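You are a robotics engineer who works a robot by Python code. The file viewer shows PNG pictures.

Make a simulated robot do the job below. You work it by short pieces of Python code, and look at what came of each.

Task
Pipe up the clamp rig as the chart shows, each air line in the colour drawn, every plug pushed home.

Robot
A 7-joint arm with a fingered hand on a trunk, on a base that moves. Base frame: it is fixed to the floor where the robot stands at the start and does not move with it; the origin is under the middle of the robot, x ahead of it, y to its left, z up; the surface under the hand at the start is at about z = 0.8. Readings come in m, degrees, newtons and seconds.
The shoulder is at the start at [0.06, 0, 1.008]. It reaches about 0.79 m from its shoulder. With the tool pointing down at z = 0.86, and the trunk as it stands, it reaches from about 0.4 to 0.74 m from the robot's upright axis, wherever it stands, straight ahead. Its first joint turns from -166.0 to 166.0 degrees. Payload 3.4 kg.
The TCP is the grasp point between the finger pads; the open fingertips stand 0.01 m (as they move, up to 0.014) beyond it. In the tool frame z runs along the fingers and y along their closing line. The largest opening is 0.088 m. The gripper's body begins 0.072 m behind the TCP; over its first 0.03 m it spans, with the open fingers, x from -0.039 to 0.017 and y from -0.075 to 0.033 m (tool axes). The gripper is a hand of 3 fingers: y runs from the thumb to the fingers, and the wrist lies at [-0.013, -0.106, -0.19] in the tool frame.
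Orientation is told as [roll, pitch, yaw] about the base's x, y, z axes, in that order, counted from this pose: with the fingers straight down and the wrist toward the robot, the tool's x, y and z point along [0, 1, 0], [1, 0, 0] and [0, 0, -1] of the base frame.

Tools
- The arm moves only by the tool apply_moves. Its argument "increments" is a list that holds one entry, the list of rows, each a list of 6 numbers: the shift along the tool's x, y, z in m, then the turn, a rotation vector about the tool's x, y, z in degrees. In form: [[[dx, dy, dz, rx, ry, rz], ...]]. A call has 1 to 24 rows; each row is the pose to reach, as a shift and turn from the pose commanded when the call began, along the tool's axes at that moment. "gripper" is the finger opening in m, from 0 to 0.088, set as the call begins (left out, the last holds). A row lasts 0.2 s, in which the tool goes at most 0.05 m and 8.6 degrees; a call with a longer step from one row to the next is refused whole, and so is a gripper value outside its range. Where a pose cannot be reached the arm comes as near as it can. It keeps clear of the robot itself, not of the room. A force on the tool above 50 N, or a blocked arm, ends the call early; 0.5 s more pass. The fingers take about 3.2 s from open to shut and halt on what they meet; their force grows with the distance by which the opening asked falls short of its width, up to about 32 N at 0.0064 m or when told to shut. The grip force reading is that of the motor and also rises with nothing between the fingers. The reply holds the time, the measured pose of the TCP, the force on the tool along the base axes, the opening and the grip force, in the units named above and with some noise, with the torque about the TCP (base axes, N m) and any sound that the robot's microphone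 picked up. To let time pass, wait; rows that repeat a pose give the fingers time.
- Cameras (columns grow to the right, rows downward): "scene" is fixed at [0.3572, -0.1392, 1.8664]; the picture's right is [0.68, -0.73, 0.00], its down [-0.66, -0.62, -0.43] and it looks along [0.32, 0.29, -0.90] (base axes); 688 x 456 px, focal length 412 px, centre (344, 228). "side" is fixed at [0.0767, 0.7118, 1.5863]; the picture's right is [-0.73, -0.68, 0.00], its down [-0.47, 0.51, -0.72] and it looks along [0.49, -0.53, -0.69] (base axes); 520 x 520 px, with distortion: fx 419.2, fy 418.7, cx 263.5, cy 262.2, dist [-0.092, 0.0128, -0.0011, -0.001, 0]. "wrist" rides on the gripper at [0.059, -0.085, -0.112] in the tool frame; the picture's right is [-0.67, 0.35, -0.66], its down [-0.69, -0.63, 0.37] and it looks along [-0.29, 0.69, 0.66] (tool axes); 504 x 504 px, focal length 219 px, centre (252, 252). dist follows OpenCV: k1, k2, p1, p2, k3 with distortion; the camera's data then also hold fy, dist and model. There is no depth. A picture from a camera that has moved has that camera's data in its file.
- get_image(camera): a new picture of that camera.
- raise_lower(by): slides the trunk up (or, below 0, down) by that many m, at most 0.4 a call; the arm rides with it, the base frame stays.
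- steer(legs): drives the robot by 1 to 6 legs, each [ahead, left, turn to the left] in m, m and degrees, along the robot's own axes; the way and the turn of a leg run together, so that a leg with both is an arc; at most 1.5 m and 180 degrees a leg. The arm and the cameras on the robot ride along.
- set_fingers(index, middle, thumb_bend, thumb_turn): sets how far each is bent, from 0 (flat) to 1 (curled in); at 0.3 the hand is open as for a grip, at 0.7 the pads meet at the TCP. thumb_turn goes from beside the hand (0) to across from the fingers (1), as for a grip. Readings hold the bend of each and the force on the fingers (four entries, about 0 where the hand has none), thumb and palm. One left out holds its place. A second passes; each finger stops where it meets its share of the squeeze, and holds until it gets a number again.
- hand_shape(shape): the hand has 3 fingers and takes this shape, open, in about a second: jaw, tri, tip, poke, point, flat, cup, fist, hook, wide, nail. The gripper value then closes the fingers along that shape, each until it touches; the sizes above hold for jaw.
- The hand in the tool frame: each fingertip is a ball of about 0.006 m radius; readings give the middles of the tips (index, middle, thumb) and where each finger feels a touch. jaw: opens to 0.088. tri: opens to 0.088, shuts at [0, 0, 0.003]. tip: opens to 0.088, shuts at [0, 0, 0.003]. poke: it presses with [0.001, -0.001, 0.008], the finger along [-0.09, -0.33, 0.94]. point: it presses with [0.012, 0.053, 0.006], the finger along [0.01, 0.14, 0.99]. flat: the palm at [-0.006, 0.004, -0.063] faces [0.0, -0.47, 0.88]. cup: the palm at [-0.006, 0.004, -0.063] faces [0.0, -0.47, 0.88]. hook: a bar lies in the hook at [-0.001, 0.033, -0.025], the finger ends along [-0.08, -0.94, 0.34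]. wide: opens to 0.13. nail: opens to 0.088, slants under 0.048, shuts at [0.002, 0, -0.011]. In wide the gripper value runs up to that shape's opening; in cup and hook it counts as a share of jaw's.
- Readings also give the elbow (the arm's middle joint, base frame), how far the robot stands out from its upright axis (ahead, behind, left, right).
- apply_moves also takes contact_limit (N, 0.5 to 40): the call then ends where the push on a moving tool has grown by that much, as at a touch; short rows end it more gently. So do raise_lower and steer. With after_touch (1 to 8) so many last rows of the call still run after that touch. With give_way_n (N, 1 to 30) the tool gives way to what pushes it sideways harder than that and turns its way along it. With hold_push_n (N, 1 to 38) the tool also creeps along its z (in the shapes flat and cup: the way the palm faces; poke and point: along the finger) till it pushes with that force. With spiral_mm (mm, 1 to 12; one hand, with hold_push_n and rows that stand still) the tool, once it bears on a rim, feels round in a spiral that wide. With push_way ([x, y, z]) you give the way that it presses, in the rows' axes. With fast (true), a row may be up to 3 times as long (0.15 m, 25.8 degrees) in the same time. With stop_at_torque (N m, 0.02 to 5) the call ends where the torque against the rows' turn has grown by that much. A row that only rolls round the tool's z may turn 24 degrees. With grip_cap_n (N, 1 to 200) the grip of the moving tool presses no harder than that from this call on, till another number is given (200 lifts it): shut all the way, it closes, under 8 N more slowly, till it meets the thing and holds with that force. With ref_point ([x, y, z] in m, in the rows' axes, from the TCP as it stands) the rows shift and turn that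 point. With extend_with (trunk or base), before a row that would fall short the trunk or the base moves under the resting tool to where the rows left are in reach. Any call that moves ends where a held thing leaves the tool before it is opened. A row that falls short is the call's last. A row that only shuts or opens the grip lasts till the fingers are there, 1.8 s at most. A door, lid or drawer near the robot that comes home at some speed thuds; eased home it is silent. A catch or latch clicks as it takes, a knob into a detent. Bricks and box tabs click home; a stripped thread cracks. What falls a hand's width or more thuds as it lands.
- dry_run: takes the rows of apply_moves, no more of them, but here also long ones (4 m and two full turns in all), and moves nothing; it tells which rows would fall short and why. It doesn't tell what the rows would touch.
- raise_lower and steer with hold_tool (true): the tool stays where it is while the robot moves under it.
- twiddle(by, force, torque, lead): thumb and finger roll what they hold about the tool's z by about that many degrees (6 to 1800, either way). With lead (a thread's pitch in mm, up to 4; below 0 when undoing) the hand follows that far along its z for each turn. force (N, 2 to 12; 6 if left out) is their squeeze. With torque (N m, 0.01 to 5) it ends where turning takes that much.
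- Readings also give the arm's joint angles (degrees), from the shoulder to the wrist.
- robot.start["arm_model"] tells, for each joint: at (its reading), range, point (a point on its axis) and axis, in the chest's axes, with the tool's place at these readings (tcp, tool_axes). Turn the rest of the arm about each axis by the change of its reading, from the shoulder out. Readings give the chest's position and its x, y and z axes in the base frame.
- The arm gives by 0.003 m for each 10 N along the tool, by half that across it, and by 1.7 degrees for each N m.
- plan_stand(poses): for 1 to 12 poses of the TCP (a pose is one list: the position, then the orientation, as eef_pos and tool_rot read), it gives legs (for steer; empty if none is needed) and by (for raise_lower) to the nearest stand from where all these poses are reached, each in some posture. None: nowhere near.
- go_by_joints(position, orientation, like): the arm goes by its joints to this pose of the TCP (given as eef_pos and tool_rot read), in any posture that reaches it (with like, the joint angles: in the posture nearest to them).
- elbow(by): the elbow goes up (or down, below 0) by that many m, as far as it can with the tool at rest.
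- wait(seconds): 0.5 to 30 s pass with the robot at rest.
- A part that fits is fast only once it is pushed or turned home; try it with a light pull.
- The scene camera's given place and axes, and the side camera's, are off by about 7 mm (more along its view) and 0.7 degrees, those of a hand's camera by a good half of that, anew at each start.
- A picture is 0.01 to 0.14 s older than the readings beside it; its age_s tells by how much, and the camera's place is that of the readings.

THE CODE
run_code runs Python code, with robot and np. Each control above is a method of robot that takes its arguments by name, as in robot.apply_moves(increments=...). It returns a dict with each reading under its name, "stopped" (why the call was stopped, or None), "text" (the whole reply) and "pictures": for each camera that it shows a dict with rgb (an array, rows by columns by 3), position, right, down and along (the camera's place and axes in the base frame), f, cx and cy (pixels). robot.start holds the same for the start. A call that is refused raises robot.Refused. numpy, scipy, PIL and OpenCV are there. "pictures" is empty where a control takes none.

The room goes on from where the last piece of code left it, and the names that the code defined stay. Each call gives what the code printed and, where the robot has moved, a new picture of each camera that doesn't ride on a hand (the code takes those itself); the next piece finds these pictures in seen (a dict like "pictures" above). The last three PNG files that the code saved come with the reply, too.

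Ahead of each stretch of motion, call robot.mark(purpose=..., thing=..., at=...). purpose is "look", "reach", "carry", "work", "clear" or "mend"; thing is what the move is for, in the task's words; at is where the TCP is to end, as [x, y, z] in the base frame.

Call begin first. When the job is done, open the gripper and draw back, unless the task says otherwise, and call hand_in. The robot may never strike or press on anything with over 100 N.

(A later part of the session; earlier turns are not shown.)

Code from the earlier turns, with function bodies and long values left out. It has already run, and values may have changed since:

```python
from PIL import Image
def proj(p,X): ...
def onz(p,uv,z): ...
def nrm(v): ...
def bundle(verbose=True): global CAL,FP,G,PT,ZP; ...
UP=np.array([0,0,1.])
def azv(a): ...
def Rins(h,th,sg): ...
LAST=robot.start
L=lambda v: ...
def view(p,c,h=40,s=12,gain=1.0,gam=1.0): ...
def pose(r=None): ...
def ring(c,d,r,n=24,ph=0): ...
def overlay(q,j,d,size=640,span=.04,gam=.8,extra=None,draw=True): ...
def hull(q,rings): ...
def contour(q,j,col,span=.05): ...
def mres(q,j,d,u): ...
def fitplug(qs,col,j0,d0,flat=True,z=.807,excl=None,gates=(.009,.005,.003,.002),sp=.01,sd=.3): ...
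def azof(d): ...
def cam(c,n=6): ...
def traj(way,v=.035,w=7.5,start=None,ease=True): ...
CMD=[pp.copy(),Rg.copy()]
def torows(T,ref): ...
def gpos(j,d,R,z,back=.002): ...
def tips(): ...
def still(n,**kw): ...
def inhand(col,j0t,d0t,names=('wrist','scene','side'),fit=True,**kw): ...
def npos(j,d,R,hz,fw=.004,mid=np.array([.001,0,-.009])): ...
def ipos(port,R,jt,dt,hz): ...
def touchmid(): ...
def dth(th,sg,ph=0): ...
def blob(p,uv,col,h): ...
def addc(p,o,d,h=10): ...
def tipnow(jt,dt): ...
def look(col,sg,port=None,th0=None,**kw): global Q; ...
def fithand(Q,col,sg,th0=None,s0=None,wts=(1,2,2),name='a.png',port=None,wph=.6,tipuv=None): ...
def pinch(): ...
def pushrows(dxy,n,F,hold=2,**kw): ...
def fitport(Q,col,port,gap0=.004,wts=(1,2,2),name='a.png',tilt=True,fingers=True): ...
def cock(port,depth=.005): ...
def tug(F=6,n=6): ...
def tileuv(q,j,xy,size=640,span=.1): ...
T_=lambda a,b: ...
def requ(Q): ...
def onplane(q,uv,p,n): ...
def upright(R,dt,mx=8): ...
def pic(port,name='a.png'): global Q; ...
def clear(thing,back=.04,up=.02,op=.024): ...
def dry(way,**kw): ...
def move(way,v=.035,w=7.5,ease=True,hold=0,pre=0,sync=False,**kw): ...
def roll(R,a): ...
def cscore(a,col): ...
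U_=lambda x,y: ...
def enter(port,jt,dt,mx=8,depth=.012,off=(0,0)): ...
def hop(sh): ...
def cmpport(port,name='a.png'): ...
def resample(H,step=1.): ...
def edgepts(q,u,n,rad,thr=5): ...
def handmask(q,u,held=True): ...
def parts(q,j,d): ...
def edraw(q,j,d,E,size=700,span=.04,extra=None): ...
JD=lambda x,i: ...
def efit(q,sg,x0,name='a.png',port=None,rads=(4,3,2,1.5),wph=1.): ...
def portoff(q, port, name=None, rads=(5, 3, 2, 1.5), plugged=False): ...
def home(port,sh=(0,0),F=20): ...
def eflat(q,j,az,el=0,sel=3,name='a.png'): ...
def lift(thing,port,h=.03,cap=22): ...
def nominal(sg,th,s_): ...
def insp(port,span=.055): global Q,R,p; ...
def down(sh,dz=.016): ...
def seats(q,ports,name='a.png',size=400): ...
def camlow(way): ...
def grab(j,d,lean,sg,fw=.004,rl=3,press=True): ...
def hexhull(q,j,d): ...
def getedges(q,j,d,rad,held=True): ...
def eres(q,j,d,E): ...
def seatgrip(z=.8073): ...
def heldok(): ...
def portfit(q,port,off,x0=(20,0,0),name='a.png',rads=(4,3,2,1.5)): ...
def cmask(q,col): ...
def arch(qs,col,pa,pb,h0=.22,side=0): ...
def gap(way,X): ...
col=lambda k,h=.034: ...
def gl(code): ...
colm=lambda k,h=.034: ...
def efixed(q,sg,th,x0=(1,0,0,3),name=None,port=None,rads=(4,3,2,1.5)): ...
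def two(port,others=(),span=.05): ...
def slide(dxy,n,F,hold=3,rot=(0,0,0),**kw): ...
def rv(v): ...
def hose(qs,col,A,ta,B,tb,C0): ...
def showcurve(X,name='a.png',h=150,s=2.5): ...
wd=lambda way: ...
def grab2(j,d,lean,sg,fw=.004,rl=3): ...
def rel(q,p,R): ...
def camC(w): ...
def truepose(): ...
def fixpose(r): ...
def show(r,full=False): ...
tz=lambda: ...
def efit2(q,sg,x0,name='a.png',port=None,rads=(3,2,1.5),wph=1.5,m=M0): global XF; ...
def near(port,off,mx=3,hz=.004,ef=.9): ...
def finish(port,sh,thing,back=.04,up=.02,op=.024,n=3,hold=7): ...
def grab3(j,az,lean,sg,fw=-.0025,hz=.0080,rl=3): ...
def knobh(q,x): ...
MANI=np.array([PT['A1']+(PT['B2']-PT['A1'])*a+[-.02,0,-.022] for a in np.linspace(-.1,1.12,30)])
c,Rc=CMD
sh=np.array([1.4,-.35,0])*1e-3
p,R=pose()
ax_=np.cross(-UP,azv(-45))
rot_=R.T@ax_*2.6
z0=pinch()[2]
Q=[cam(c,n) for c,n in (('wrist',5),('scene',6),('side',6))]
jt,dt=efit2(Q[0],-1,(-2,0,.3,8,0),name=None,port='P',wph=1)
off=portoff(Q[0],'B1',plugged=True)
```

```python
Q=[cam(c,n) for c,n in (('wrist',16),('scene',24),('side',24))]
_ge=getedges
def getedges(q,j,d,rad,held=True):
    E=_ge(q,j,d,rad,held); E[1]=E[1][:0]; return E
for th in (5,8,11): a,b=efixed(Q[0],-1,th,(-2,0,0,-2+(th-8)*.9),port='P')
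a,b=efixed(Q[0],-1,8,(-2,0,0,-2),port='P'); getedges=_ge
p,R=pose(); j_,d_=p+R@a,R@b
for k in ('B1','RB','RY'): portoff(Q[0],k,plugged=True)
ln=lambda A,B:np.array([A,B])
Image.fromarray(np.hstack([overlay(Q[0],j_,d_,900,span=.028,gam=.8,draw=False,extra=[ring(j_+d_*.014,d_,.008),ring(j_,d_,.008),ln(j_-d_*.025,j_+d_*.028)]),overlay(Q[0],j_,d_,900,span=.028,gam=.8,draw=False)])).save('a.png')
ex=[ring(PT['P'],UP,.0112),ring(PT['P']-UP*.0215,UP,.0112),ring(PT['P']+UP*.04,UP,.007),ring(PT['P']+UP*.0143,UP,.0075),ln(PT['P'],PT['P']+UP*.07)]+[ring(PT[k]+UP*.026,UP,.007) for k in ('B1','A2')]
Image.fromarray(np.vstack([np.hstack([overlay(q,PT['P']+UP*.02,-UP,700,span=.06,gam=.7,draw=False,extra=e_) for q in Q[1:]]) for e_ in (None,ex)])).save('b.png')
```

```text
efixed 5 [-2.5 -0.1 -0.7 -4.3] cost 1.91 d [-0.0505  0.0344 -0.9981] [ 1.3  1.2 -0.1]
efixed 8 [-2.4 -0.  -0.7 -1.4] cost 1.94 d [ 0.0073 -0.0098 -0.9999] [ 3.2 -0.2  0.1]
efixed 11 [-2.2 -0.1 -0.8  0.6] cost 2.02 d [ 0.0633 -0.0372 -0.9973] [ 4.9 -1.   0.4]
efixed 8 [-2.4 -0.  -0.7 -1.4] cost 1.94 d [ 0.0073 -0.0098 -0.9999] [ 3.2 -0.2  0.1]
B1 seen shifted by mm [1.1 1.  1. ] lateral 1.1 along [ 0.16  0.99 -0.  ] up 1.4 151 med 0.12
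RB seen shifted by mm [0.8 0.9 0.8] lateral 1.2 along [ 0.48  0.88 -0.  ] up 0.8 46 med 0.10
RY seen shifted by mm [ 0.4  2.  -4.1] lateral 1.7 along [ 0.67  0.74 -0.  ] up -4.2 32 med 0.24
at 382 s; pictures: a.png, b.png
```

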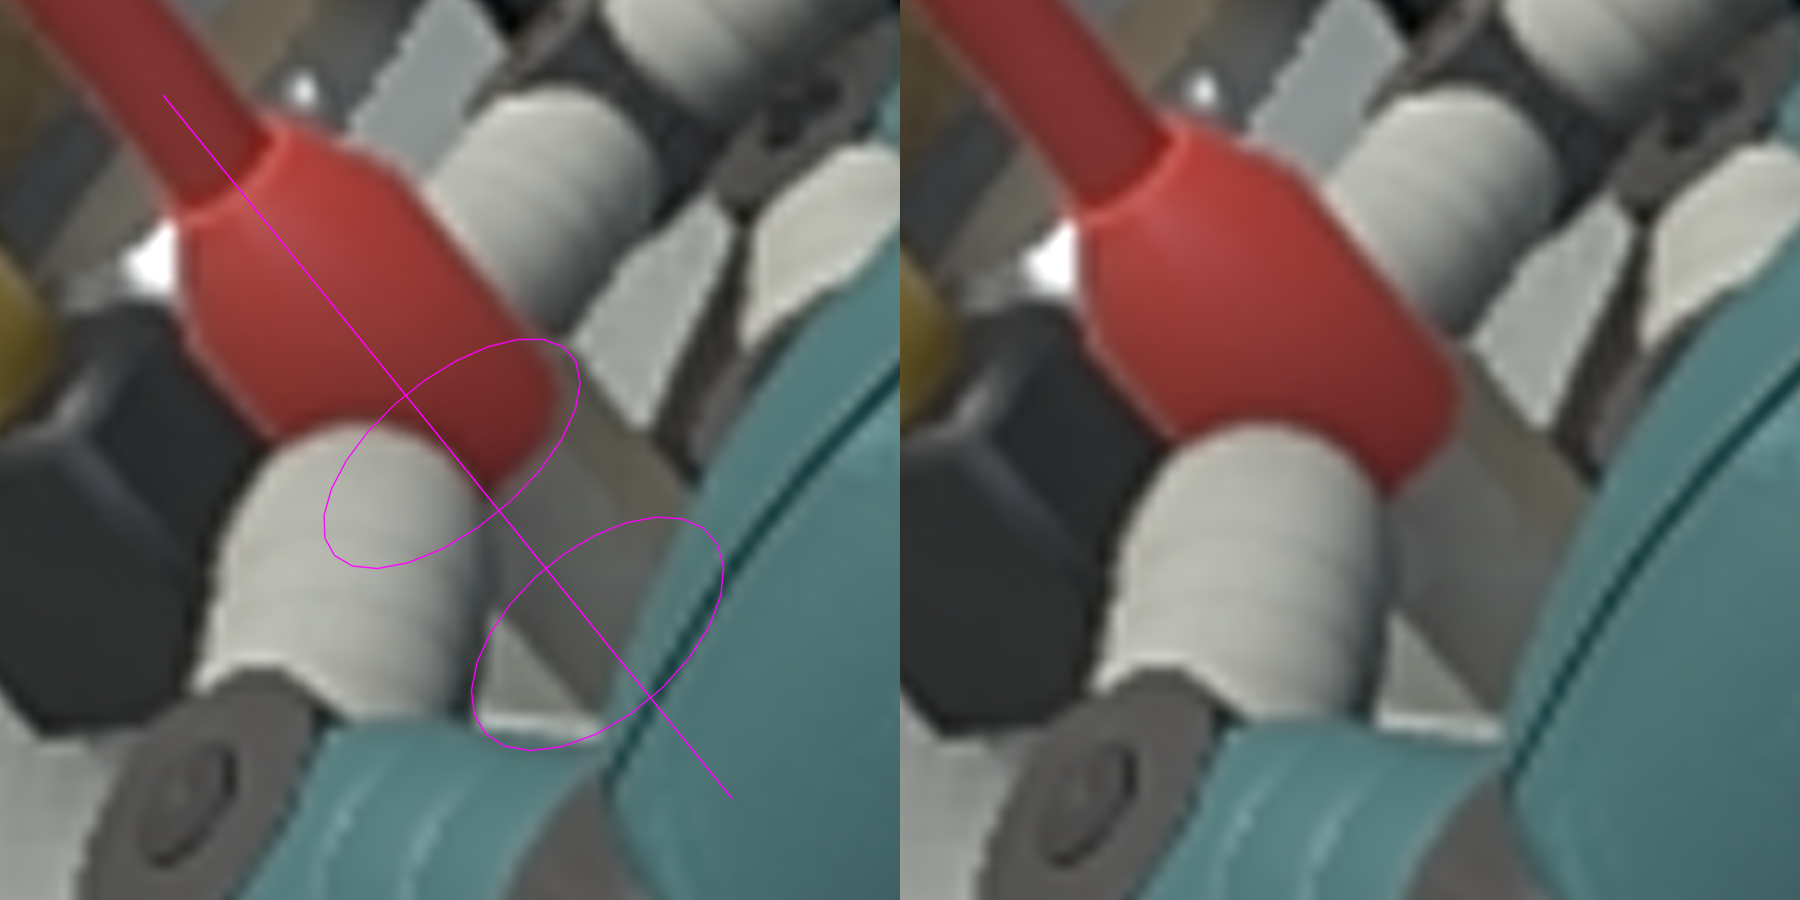

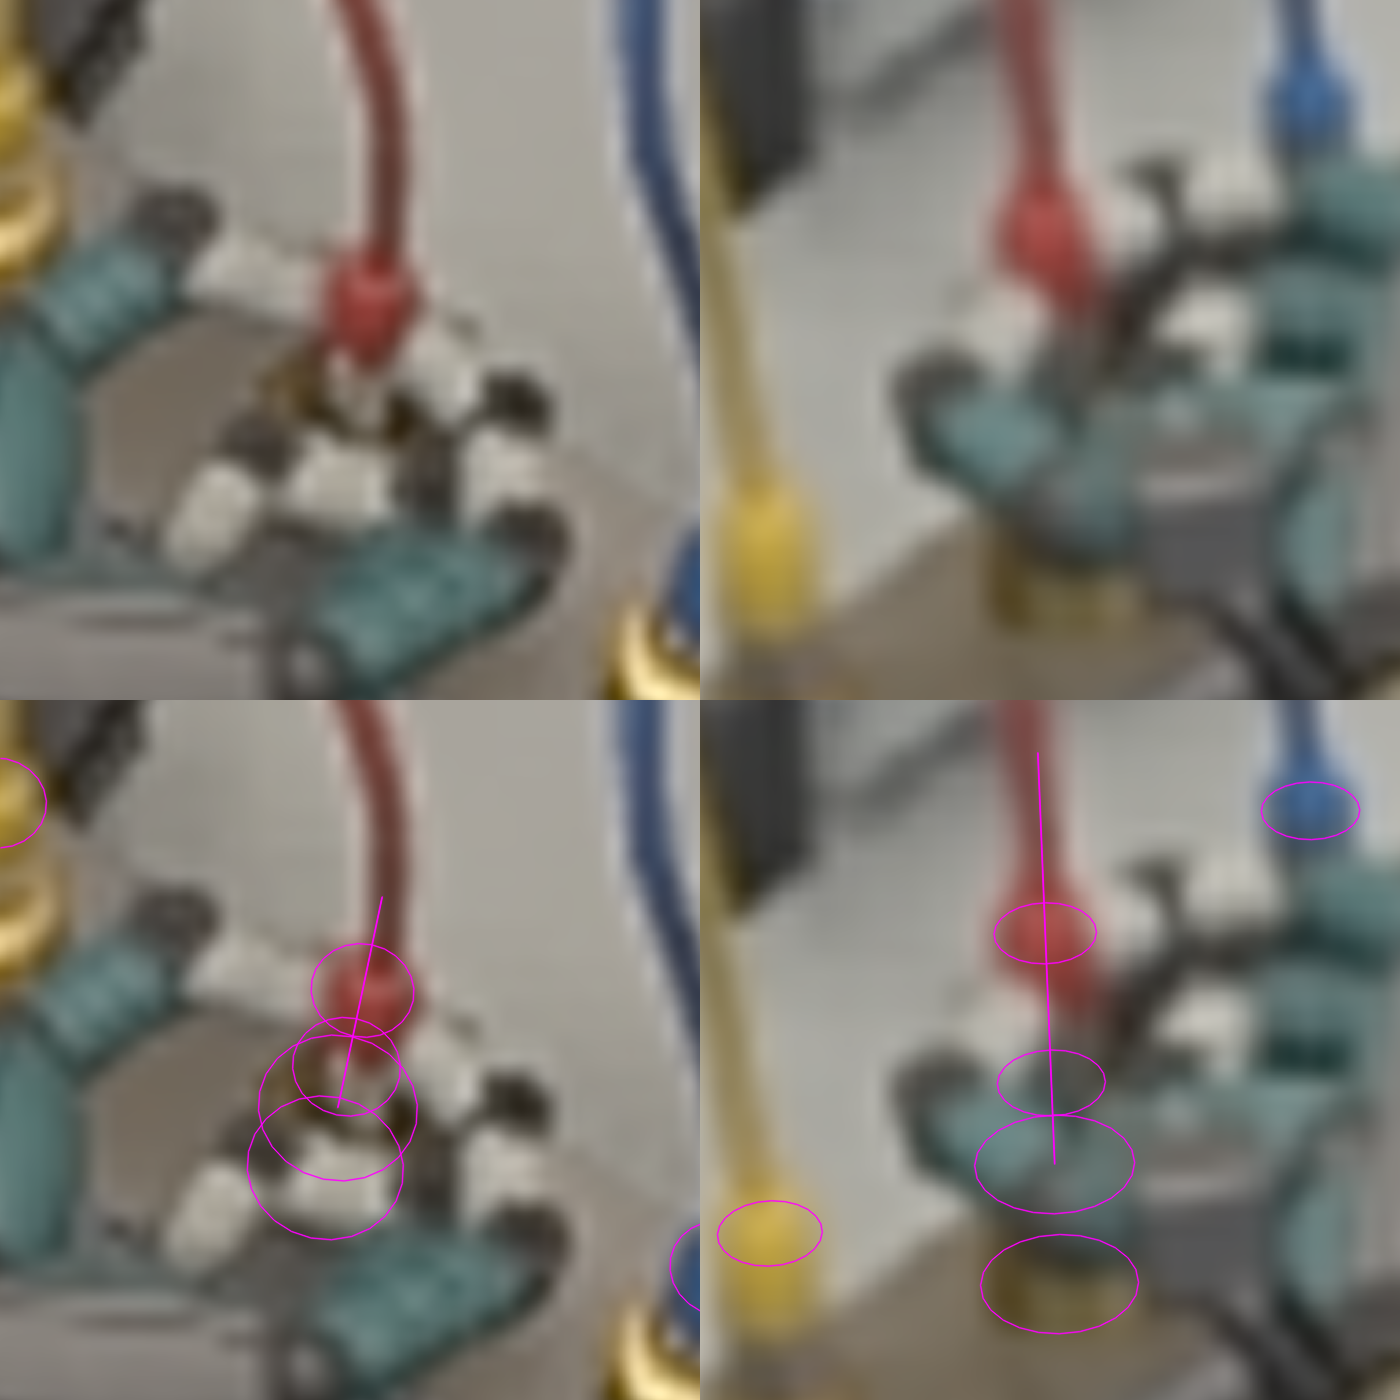

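```python
q=Q[0]; c_=proj(q,j_); h_=np.linalg.norm(proj(q,ring(j_,nrm(j_-q['position']),.028*.8))-c_,axis=1).max(); s_=450/h_
un2=lambda u:(np.array(u,float)+.5)/s_-h_+c_
def rayd(q,u):
    X=onz(q,u,.8); return nrm(X-q['position'])
for nm,A,B in (('hexR',(580,365),(636,423)),('facetL',(506,618),(592,708)),('facetR',(565,440),(650,535)),('slR',(432,205),(545,345)),('slL',(192,355),(268,435))):
    A,B=un2(A),un2(B); t_=nrm(B-A); n_=np.array([t_[1],-t_[0]]); u=A+(B-A)*np.linspace(0,1,25)[:,None]
    E=edgepts(q,u,np.tile(n_,(25,1)),1.5); m_=E.mean(0); v_=np.linalg.svd(E-m_)[2][0]; v_*=np.sign(v_@t_)
    N=nrm(np.cross(rayd(q,m_-v_*5),rayd(q,m_+v_*5))); N*=np.sign(N@azv(58))
    print(nm,len(E),'img %.1f'%np.degrees(np.arctan2(v_[1],v_[0])),'len px %.1f'%np.linalg.norm(B-A),'tip leans toward +58 by %.1f deg'%np.degrees(np.arcsin(N[2])))
```

```text
hexR 25 img 51.4 len px 6.4 tip leans toward +58 by -1.0 deg
facetL 25 img 49.6 len px 9.9 tip leans toward +58 by -1.0 deg
facetR 13 img 50.1 len px 10.1 tip leans toward +58 by -1.7 deg
slR 25 img 50.8 len px 14.3 tip leans toward +58 by -1.4 deg
slL 25 img 48.4 len px 8.7 tip leans toward +58 by -1.6 deg
at 382 s; pictures: none, as the robot has not moved
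```

```python
p,R=pose(); rot_=R.T@np.cross(-UP,azv(65))*1.5
z0=pinch()[2]
slide((0,2.2),6,2.6,hold=2,rot=rot_)
print('sank',(z0-pinch()[2])*1000,'tip-port',((tipnow(jt,dt)-PT['P'])*1000).round(1),LAST['fingertips'])
Q=[cam(c,n) for c,n in (('wrist',5),('scene',8),('side',8))]; jt,dt=efit2(Q[0],-1,(-2,0,.3,8,0),name=None,port='P',wph=1); off=portoff(Q[0],'B1',plugged=True)
Image.fromarray(np.vstack([np.hstack([overlay(q,PT['P']+UP*.02,-UP,700,span=.06,gam=.7,draw=False,extra=e_) for q in Q[1:]]) for e_ in (None,ex)])).save('b.png')
```

```text
eef_pos: [0.7518, 0.0829, 0.8944] | tool_rot: [83.4, -1.0, -83.2] | contact_force: [-0.1, -0.9, 3.1] | mean force: [0.08, -1.09, 2.52] | torque: [-0.04, 0.02, -0.02] | grip_width: 0.0093 | gripper_force: 25.9 | finger forces: [23.3, 0.0, 0.0, 0.0, 20.4, 0.0] | touch: [[0.0025, 0.007, -0.0093], -, [0.002, -0.008, -0.0113]] | joint angles: [3.4, 60.2, -6.4, 100.9, 25.6, -65.6, 82.1]
sank 1.25194890379432 tip-port [ 2.8  1.3 -1.4] [[0.0036, 0.0094, -0.0105], [-0.0072, -0.0019, -0.0485], [0.0029, -0.0117, -0.0132]]
efit2 [-2.   0.2  0.6  6.9 -1.9] [63, 16, 0, 1] med 0.12 d [ 0.0014  0.0185 -0.9998] ('tip-port', array([ 2.2,  1.3, -1.6]))
B1 seen shifted by mm [0.2 0.1 0.2] lateral 0.1 along [ 0.15  0.99 -0.  ] up 0.3 147 med 0.01
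at 383 s; pictures: scene, side, b.png
```

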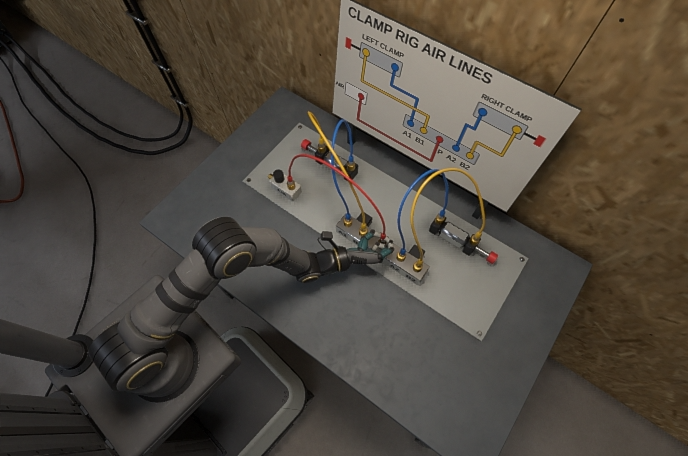

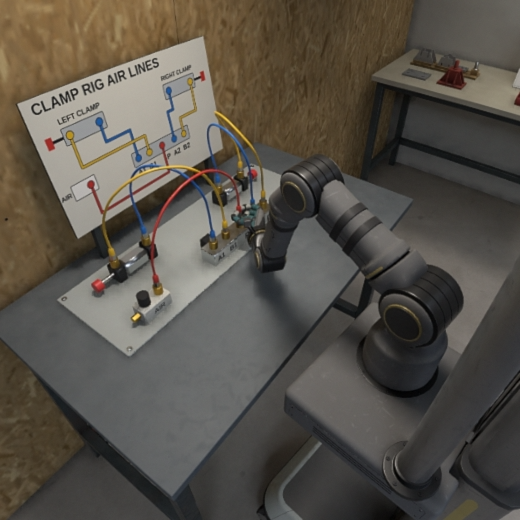

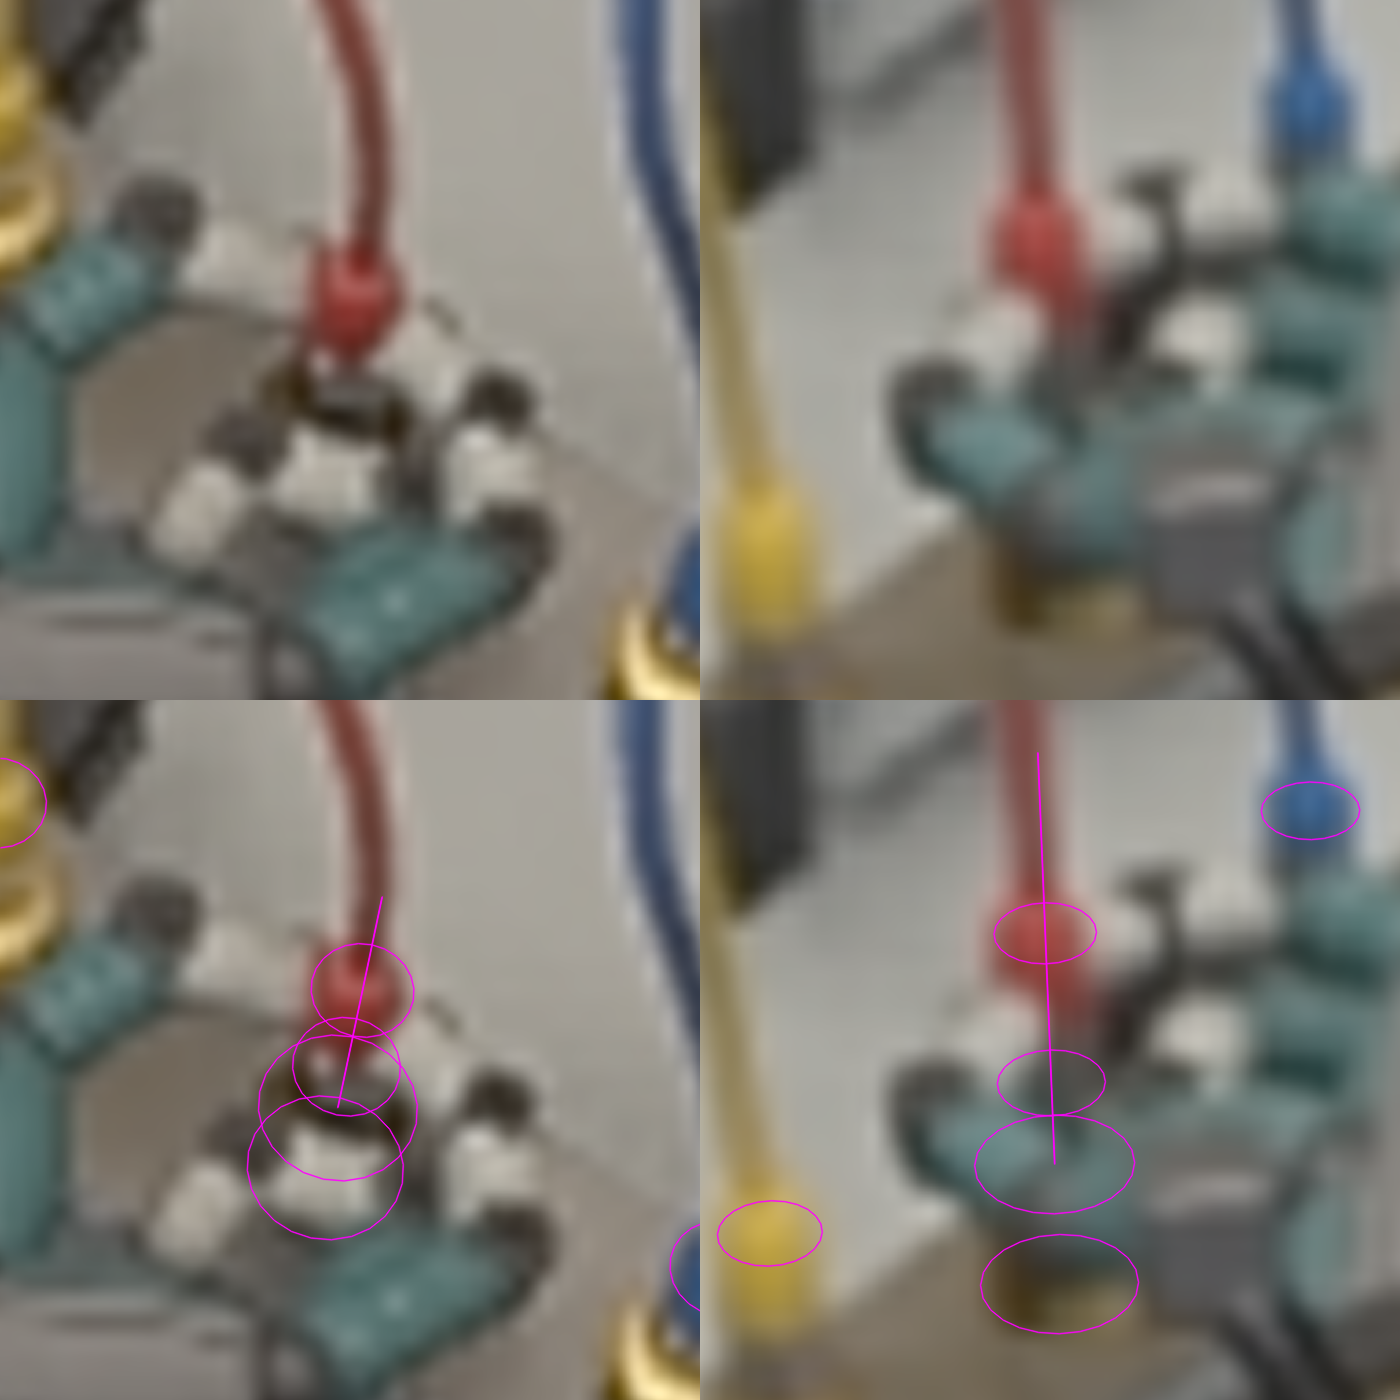

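```python
p,R=pose(); rot_=R.T@np.cross(-UP,azv(185))*2.8
z0=pinch()[2]
slide((-2.0,-.7),6,3.2,hold=2,rot=rot_)
print('sank',(z0-pinch()[2])*1000,'tip-port',((tipnow(jt,dt)-PT['P'])*1000).round(1),LAST['fingertips'])
Q=[cam(c,n) for c,n in (('wrist',5),('scene',8),('side',8))]; jt,dt=efit2(Q[0],-1,(-2,0,.3,8,0),name=None,port='P',wph=1); off=portoff(Q[0],'B1',plugged=True)
Image.fromarray(np.vstack([np.hstack([overlay(q,PT['P']+UP*.02,-UP,700,span=.06,gam=.7,draw=False,extra=e_) for q in Q[1:]]) for e_ in (None,ex)])).save('b.png')
```

```text
eef_pos: [0.7504, 0.0821, 0.8904] | tool_rot: [80.7, -0.7, -83.3] | contact_force: [0.4, 0.1, 2.9] | mean force: [0.86, 0.24, 2.1] | torque: [-0.02, 0.0, -0.04] | grip_width: 0.0092 | gripper_force: 25.8 | finger forces: [23.5, 0.0, 0.1, 0.0, 20.5, 0.1] | touch: [[0.0024, 0.006, -0.0089], -, [0.002, -0.008, -0.0125]] | joint angles: [3.4, 59.0, -6.5, 102.0, 25.6, -63.3, 80.8]
sank 1.5893496551084851 tip-port [-1.4  3.4 -3.2] [[0.0036, 0.0094, -0.0105], [-0.0072, -0.0019, -0.0485], [0.0032, -0.0111, -0.0114]]
efit2 [-2.2  0.2  0.8  9.2 -3.7] [63, 15, 0, 0] med 0.13 d [-0.0046  0.0519 -0.9986] ('tip-port', array([-0. ,  4.5, -3.4]))
B1 seen shifted by mm [0.6 2.5 0.1] lateral 2.6 along [ 0.17  0.98 -0.  ] up 0.2 142 med 0.13
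at 385 s; pictures: scene, side, b.png
```

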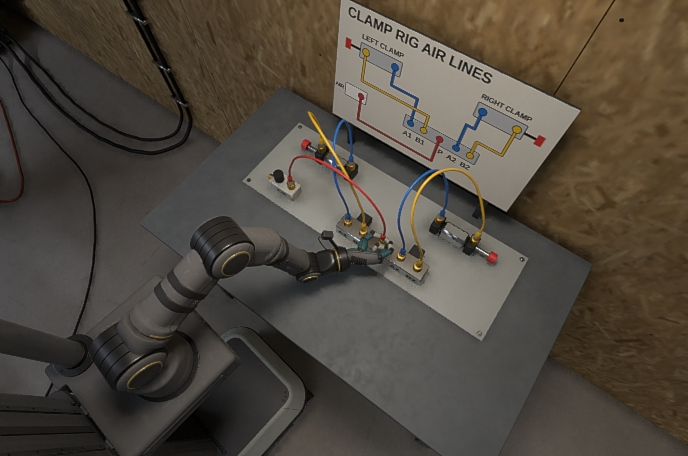

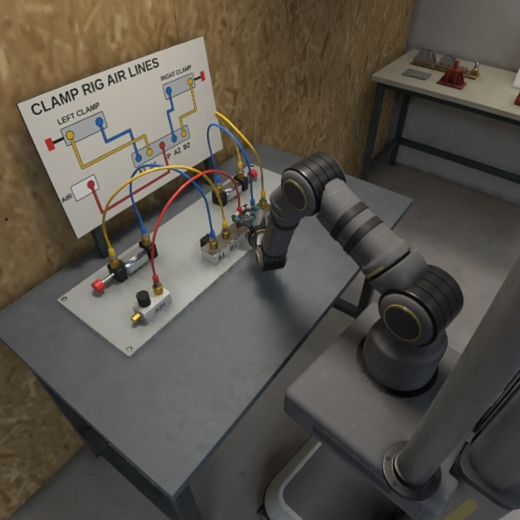

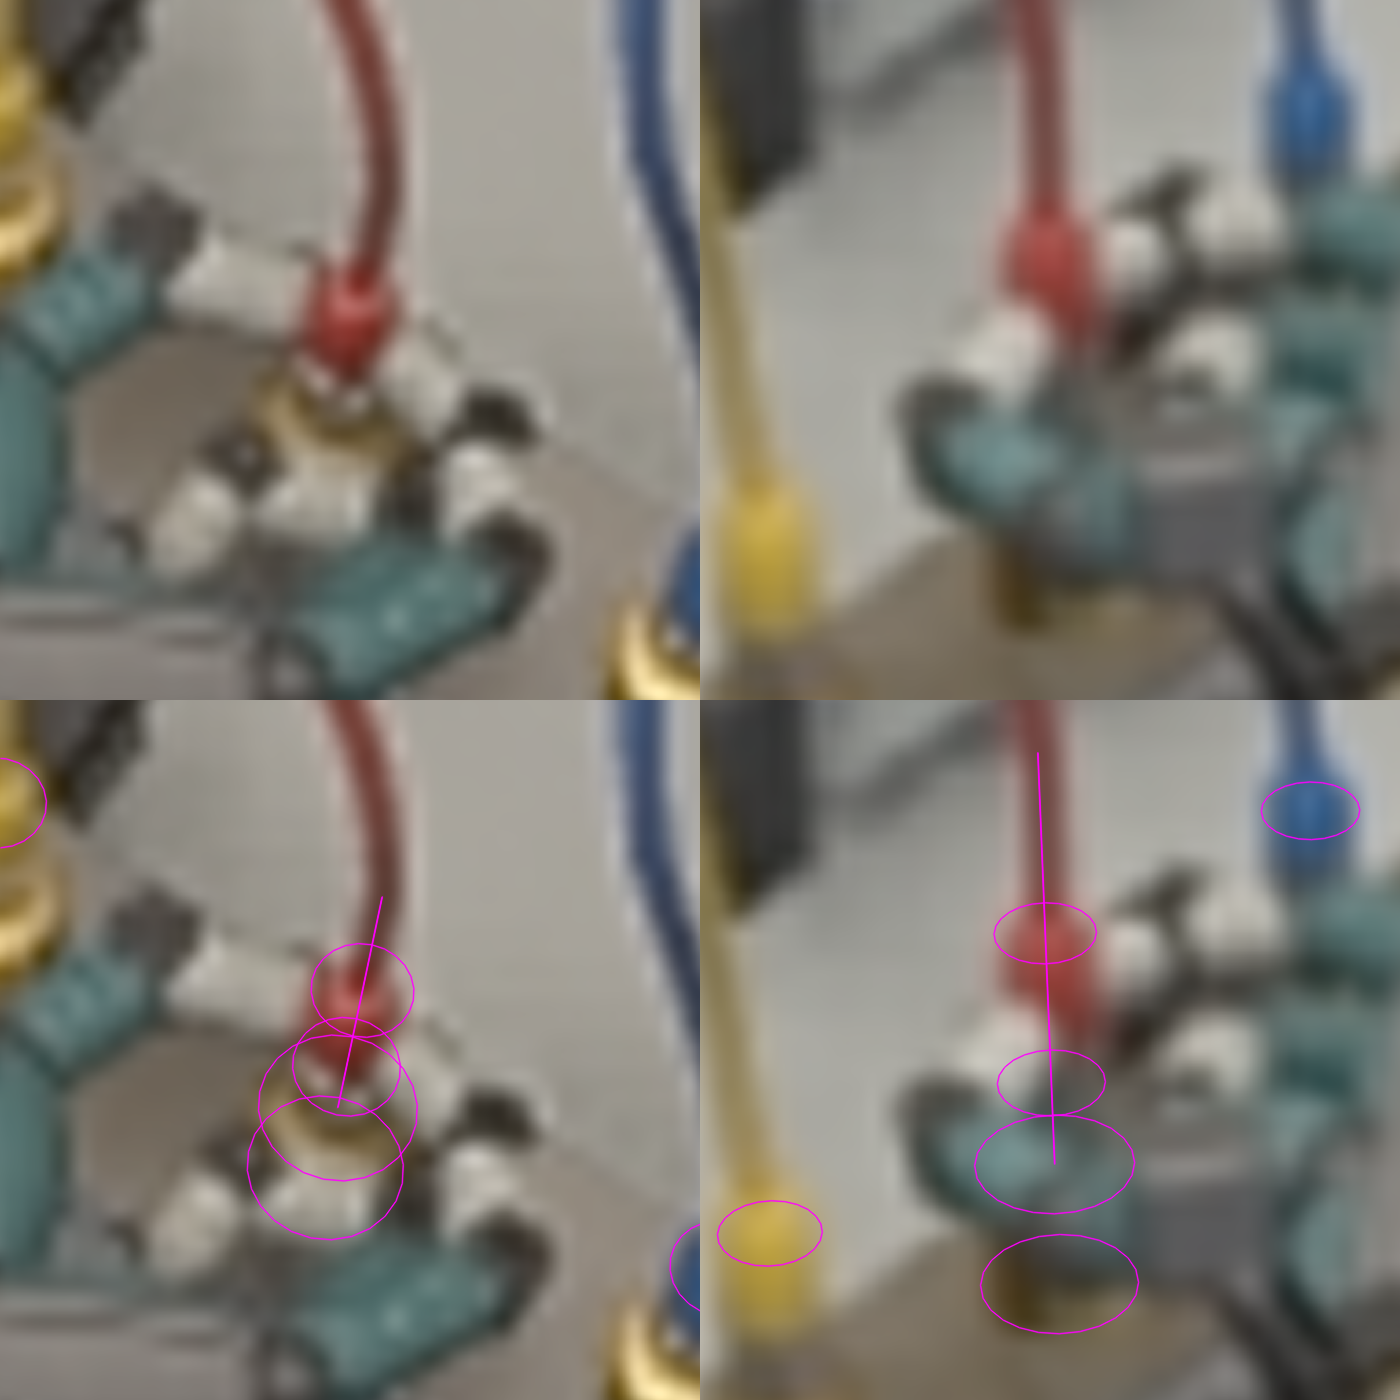

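```python
r=slide((.5,.7),3,7,hold=2,grip_cap_n=200)
dep=(tipnow(jt,dt)-PT['P'])[2]*1000; print('depth',dep,LAST['fingertips']); cock('P')
q=cam('wrist',3); jt,dt=efit2(q,-1,(-2,0,.5,9,-3),name=None,port='P',wph=1); dep=(tipnow(jt,dt)-PT['P'])[2]*1000
ok=False
if dep<-4.8 and (pose()[1]@dt)[2]<-.995:
    ok=finish('P',(0,2.0),'red plug in port P',back=.04,up=.015,op=.020,n=4,hold=6)
print(ok)
Q=[cam(c,n) for c,n in (('wrist',5),('scene',5),('side',5))]
Image.fromarray(np.hstack([overlay(q,PT['P']+UP*.014,-UP,600,span=.045,gam=.7,draw=False) for q in Q])).save('b.png')
```

```text
eef_pos: [0.7513, 0.0842, 0.8899] | tool_rot: [80.8, -0.7, -83.3] | contact_force: [0.7, -0.1, 5.3] | mean force: [1.04, -0.59, 5.01] | torque: [0.0, 0.0, -0.01] | grip_width: 0.0093 | gripper_force: 31.9 | finger forces: [27.8, 0.0, 0.0, 0.0, 25.3, 0.0] | touch: [[0.0017, 0.0063, -0.0086], -, [0.0021, -0.0082, -0.0116]] | joint angles: [3.4, 59.4, -6.5, 101.6, 25.7, -63.4, 80.8]
depth -5.312104901747161 [[0.0036, 0.0094, -0.0105], [-0.0072, -0.0019, -0.0485], [0.0032, -0.0111, -0.0114]]
socket moment [ 0.022 -0.034 -0.016] move top toward [-0.034 -0.022  0.   ]
efit2 [-2.   0.2  0.6  8.4 -3.6] [64, 16, 0, 0] med 0.13 d [-0.0197  0.0474 -0.9987] ('tip-port', array([ 0.5,  3.7, -5.1]))
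eef_pos: [0.7508, 0.0827, 0.8774] | tool_rot: [81.3, -1.0, -83.3] | contact_force: [1.1, -4.1, 19.4] | mean force: [1.6, -3.03, 15.15] | torque: [-0.01, 0.2, 0.05] | grip_width: 0.0091 | gripper_force: 32.0 | finger forces: [33.5, 0.1, 0.0, 0.0, 26.9, 0.0] | touch: [[0.0024, 0.0068, -0.0092], -, [0.004, -0.0065, -0.0108]] | joint angles: [3.4, 62.3, -6.2, 99.4, 26.0, -64.5, 80.9] | heard: snap
pinch-port [-0.6  2.5 13.9] [[0.0024, 0.0098, -0.0104], [-0.0072, -0.0019, -0.0485], [0.004, -0.0116, -0.013]]
socket moment [0.089 0.037 0.009] move top toward [ 0.037 -0.089  0.   ]
eef_pos: [0.7511, 0.0848, 0.883] | tool_rot: [81.0, -0.4, -83.3] | contact_force: [-1.5, -1.2, -7.8] | mean force: [-0.29, -1.63, -2.81] | torque: [0.04, -0.08, 0.03] | grip_width: 0.0073 | gripper_force: 32.3 | finger forces: [30.8, 0.1, 0.0, 0.0, 27.9, 0.0] | touch: [[0.0019, 0.0078, -0.009], -, [0.0002, -0.006, -0.0106]] | joint angles: [3.5, 60.6, -6.0, 100.9, 25.8, -64.0, 80.9]
pinch rose mm 2.760637670865873
eef_pos: [0.7119, 0.0803, 0.8986] | tool_rot: [80.5, -0.8, -83.3] | contact_force: [1.0, 0.0, -0.2] | torque: [0.0, 0.01, 0.0] | grip_width: 0.0206 | gripper_force: 0.1 | finger forces: [0.0, 0.0, 0.0, 0.0, 0.1, 0.0] | joint angles: [4.0, 54.1, -7.0, 112.5, 23.1, -68.2, 83.5]
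rows 6 off cmd mm [0.2 0.  2.9] deg [-0.3  0.4  0. ]
True
at 393 s; pictures: scene, side, b.png
```

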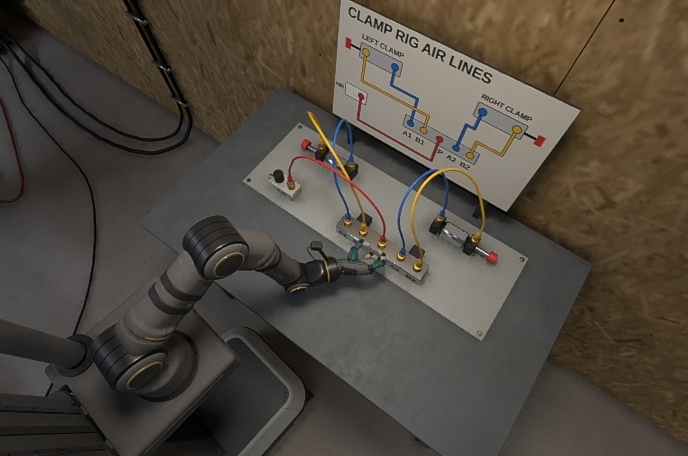

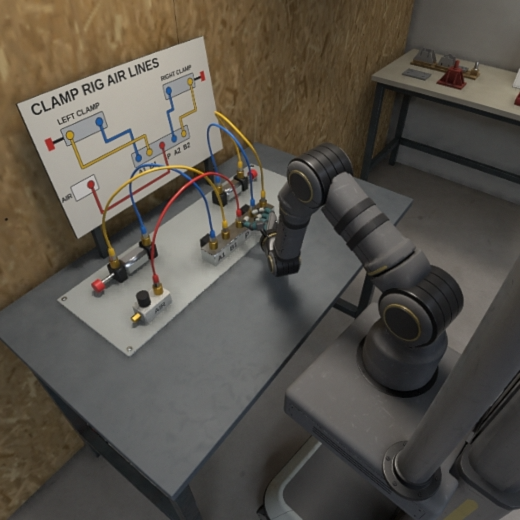

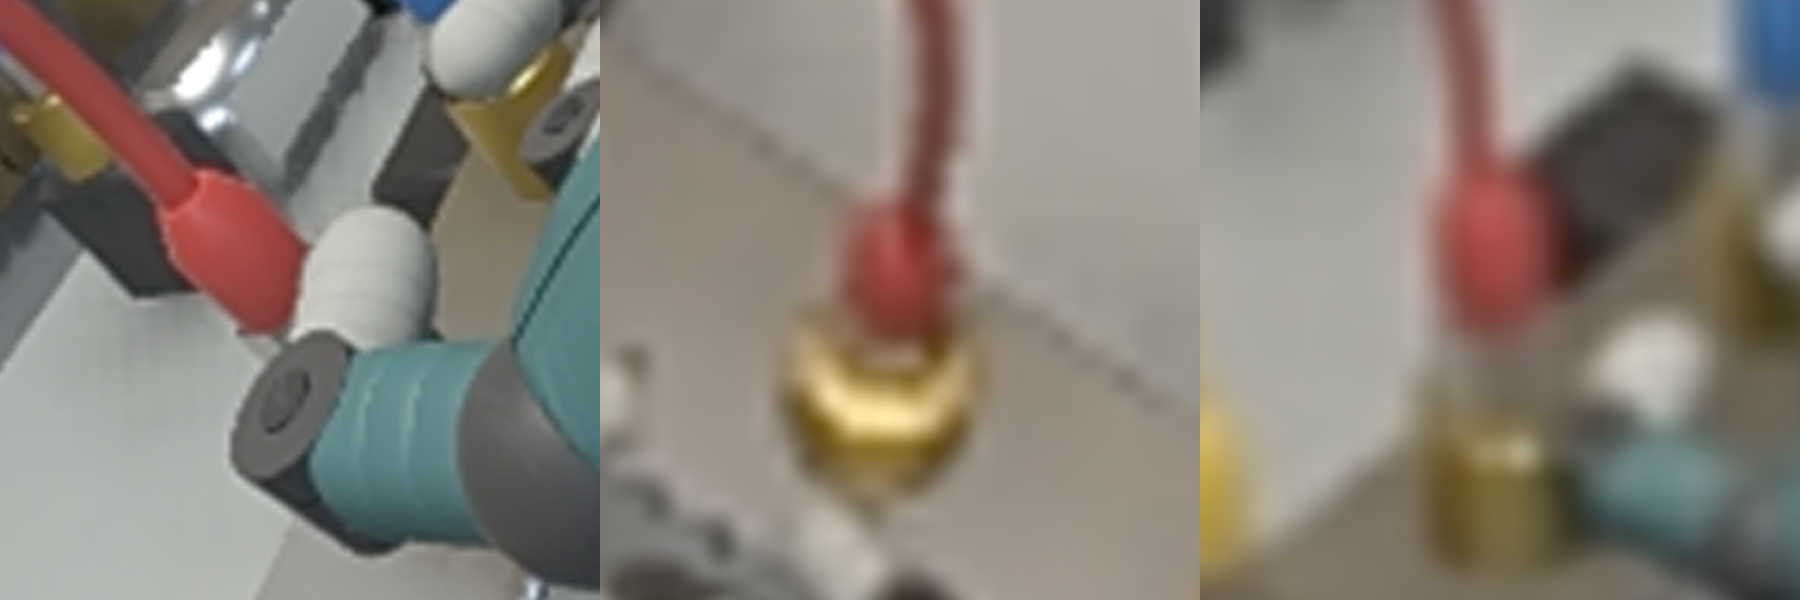

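```python
p,R=pose(); q=Q[0]
def vis(pt,Rt):
    X=np.array([p+R@(Rt.T@(PT[k]+UP*.004-pt)) for k in ALLP]); u=proj(q,X); return ~handmask(q,u,True)&(u>15).all(1)&(u<489).all(1)
ALLP=['A1','B1','P','A2','B2','RB','RY','LB','LY','AIR']
cands=[]
for h in (7,-5,-15):
    for th in (20,30,40):
        for pt in ([.61,.04,.92],[.61,.02,.90]):
            pt=np.array(pt); Rt=Rins(h,th,-1); v=vis(pt,Rt); cands.append((v[:7].sum()+.3*v[7:].sum()-abs(h-7)*.005-th*.005,pt,Rt,h,th,v))
_,pt,Rt,h,th,v=max(cands,key=lambda a:a[0]); print(pt,h,th,v)
way=[(pt,Rt)]; print(gap(way,MANI),gap(way,colm('A2',.15)).min(),min(wd(way)))
robot.mark(purpose='clear',thing='the piped clamp rig',at=L(pt))
move(way,v=.025,gripper=.045)
Q=[cam(c,n) for c,n in (('wrist',10),('scene',8),('side',8))]
Image.fromarray(Q[0]['rgb'].astype(np.uint8)).resize((1260,1260),Image.BICUBIC).save('a.png')
seats(Q[0],ALLP[:7],name='b.png',size=280)
Image.fromarray(np.hstack([view(Q[1],np.array([400,170.]),170,2.7)[0],view(Q[2],np.array([170,200.]),170,2.7)[0]])).save('c.png')
```

```text
[0.61 0.04 0.92] 7 20 [ True  True  True  True  True  True  True False False False]
[ 51.  64.  85. 109. 126. 134.] 61.0 0.28
eef_pos: [0.6091, 0.0395, 0.9179] | tool_rot: [70.2, -0.1, -83.3] | contact_force: [-0.8, 0.0, 0.7] | torque: [-0.02, 0.03, -0.02] | grip_width: 0.0437 | gripper_force: 0.1 | finger forces: [0.0, 0.0, 0.2, 0.0, 0.0, 0.1] | joint angles: [8.9, 37.1, -13.9, 136.0, 9.9, -65.2, 84.9]
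rows 7 off cmd mm [-0.4  0.9 -0.8] deg [-0.  -0.4 -0.2]
at 395 s; pictures: scene, side, a.png, b.png, c.png
```

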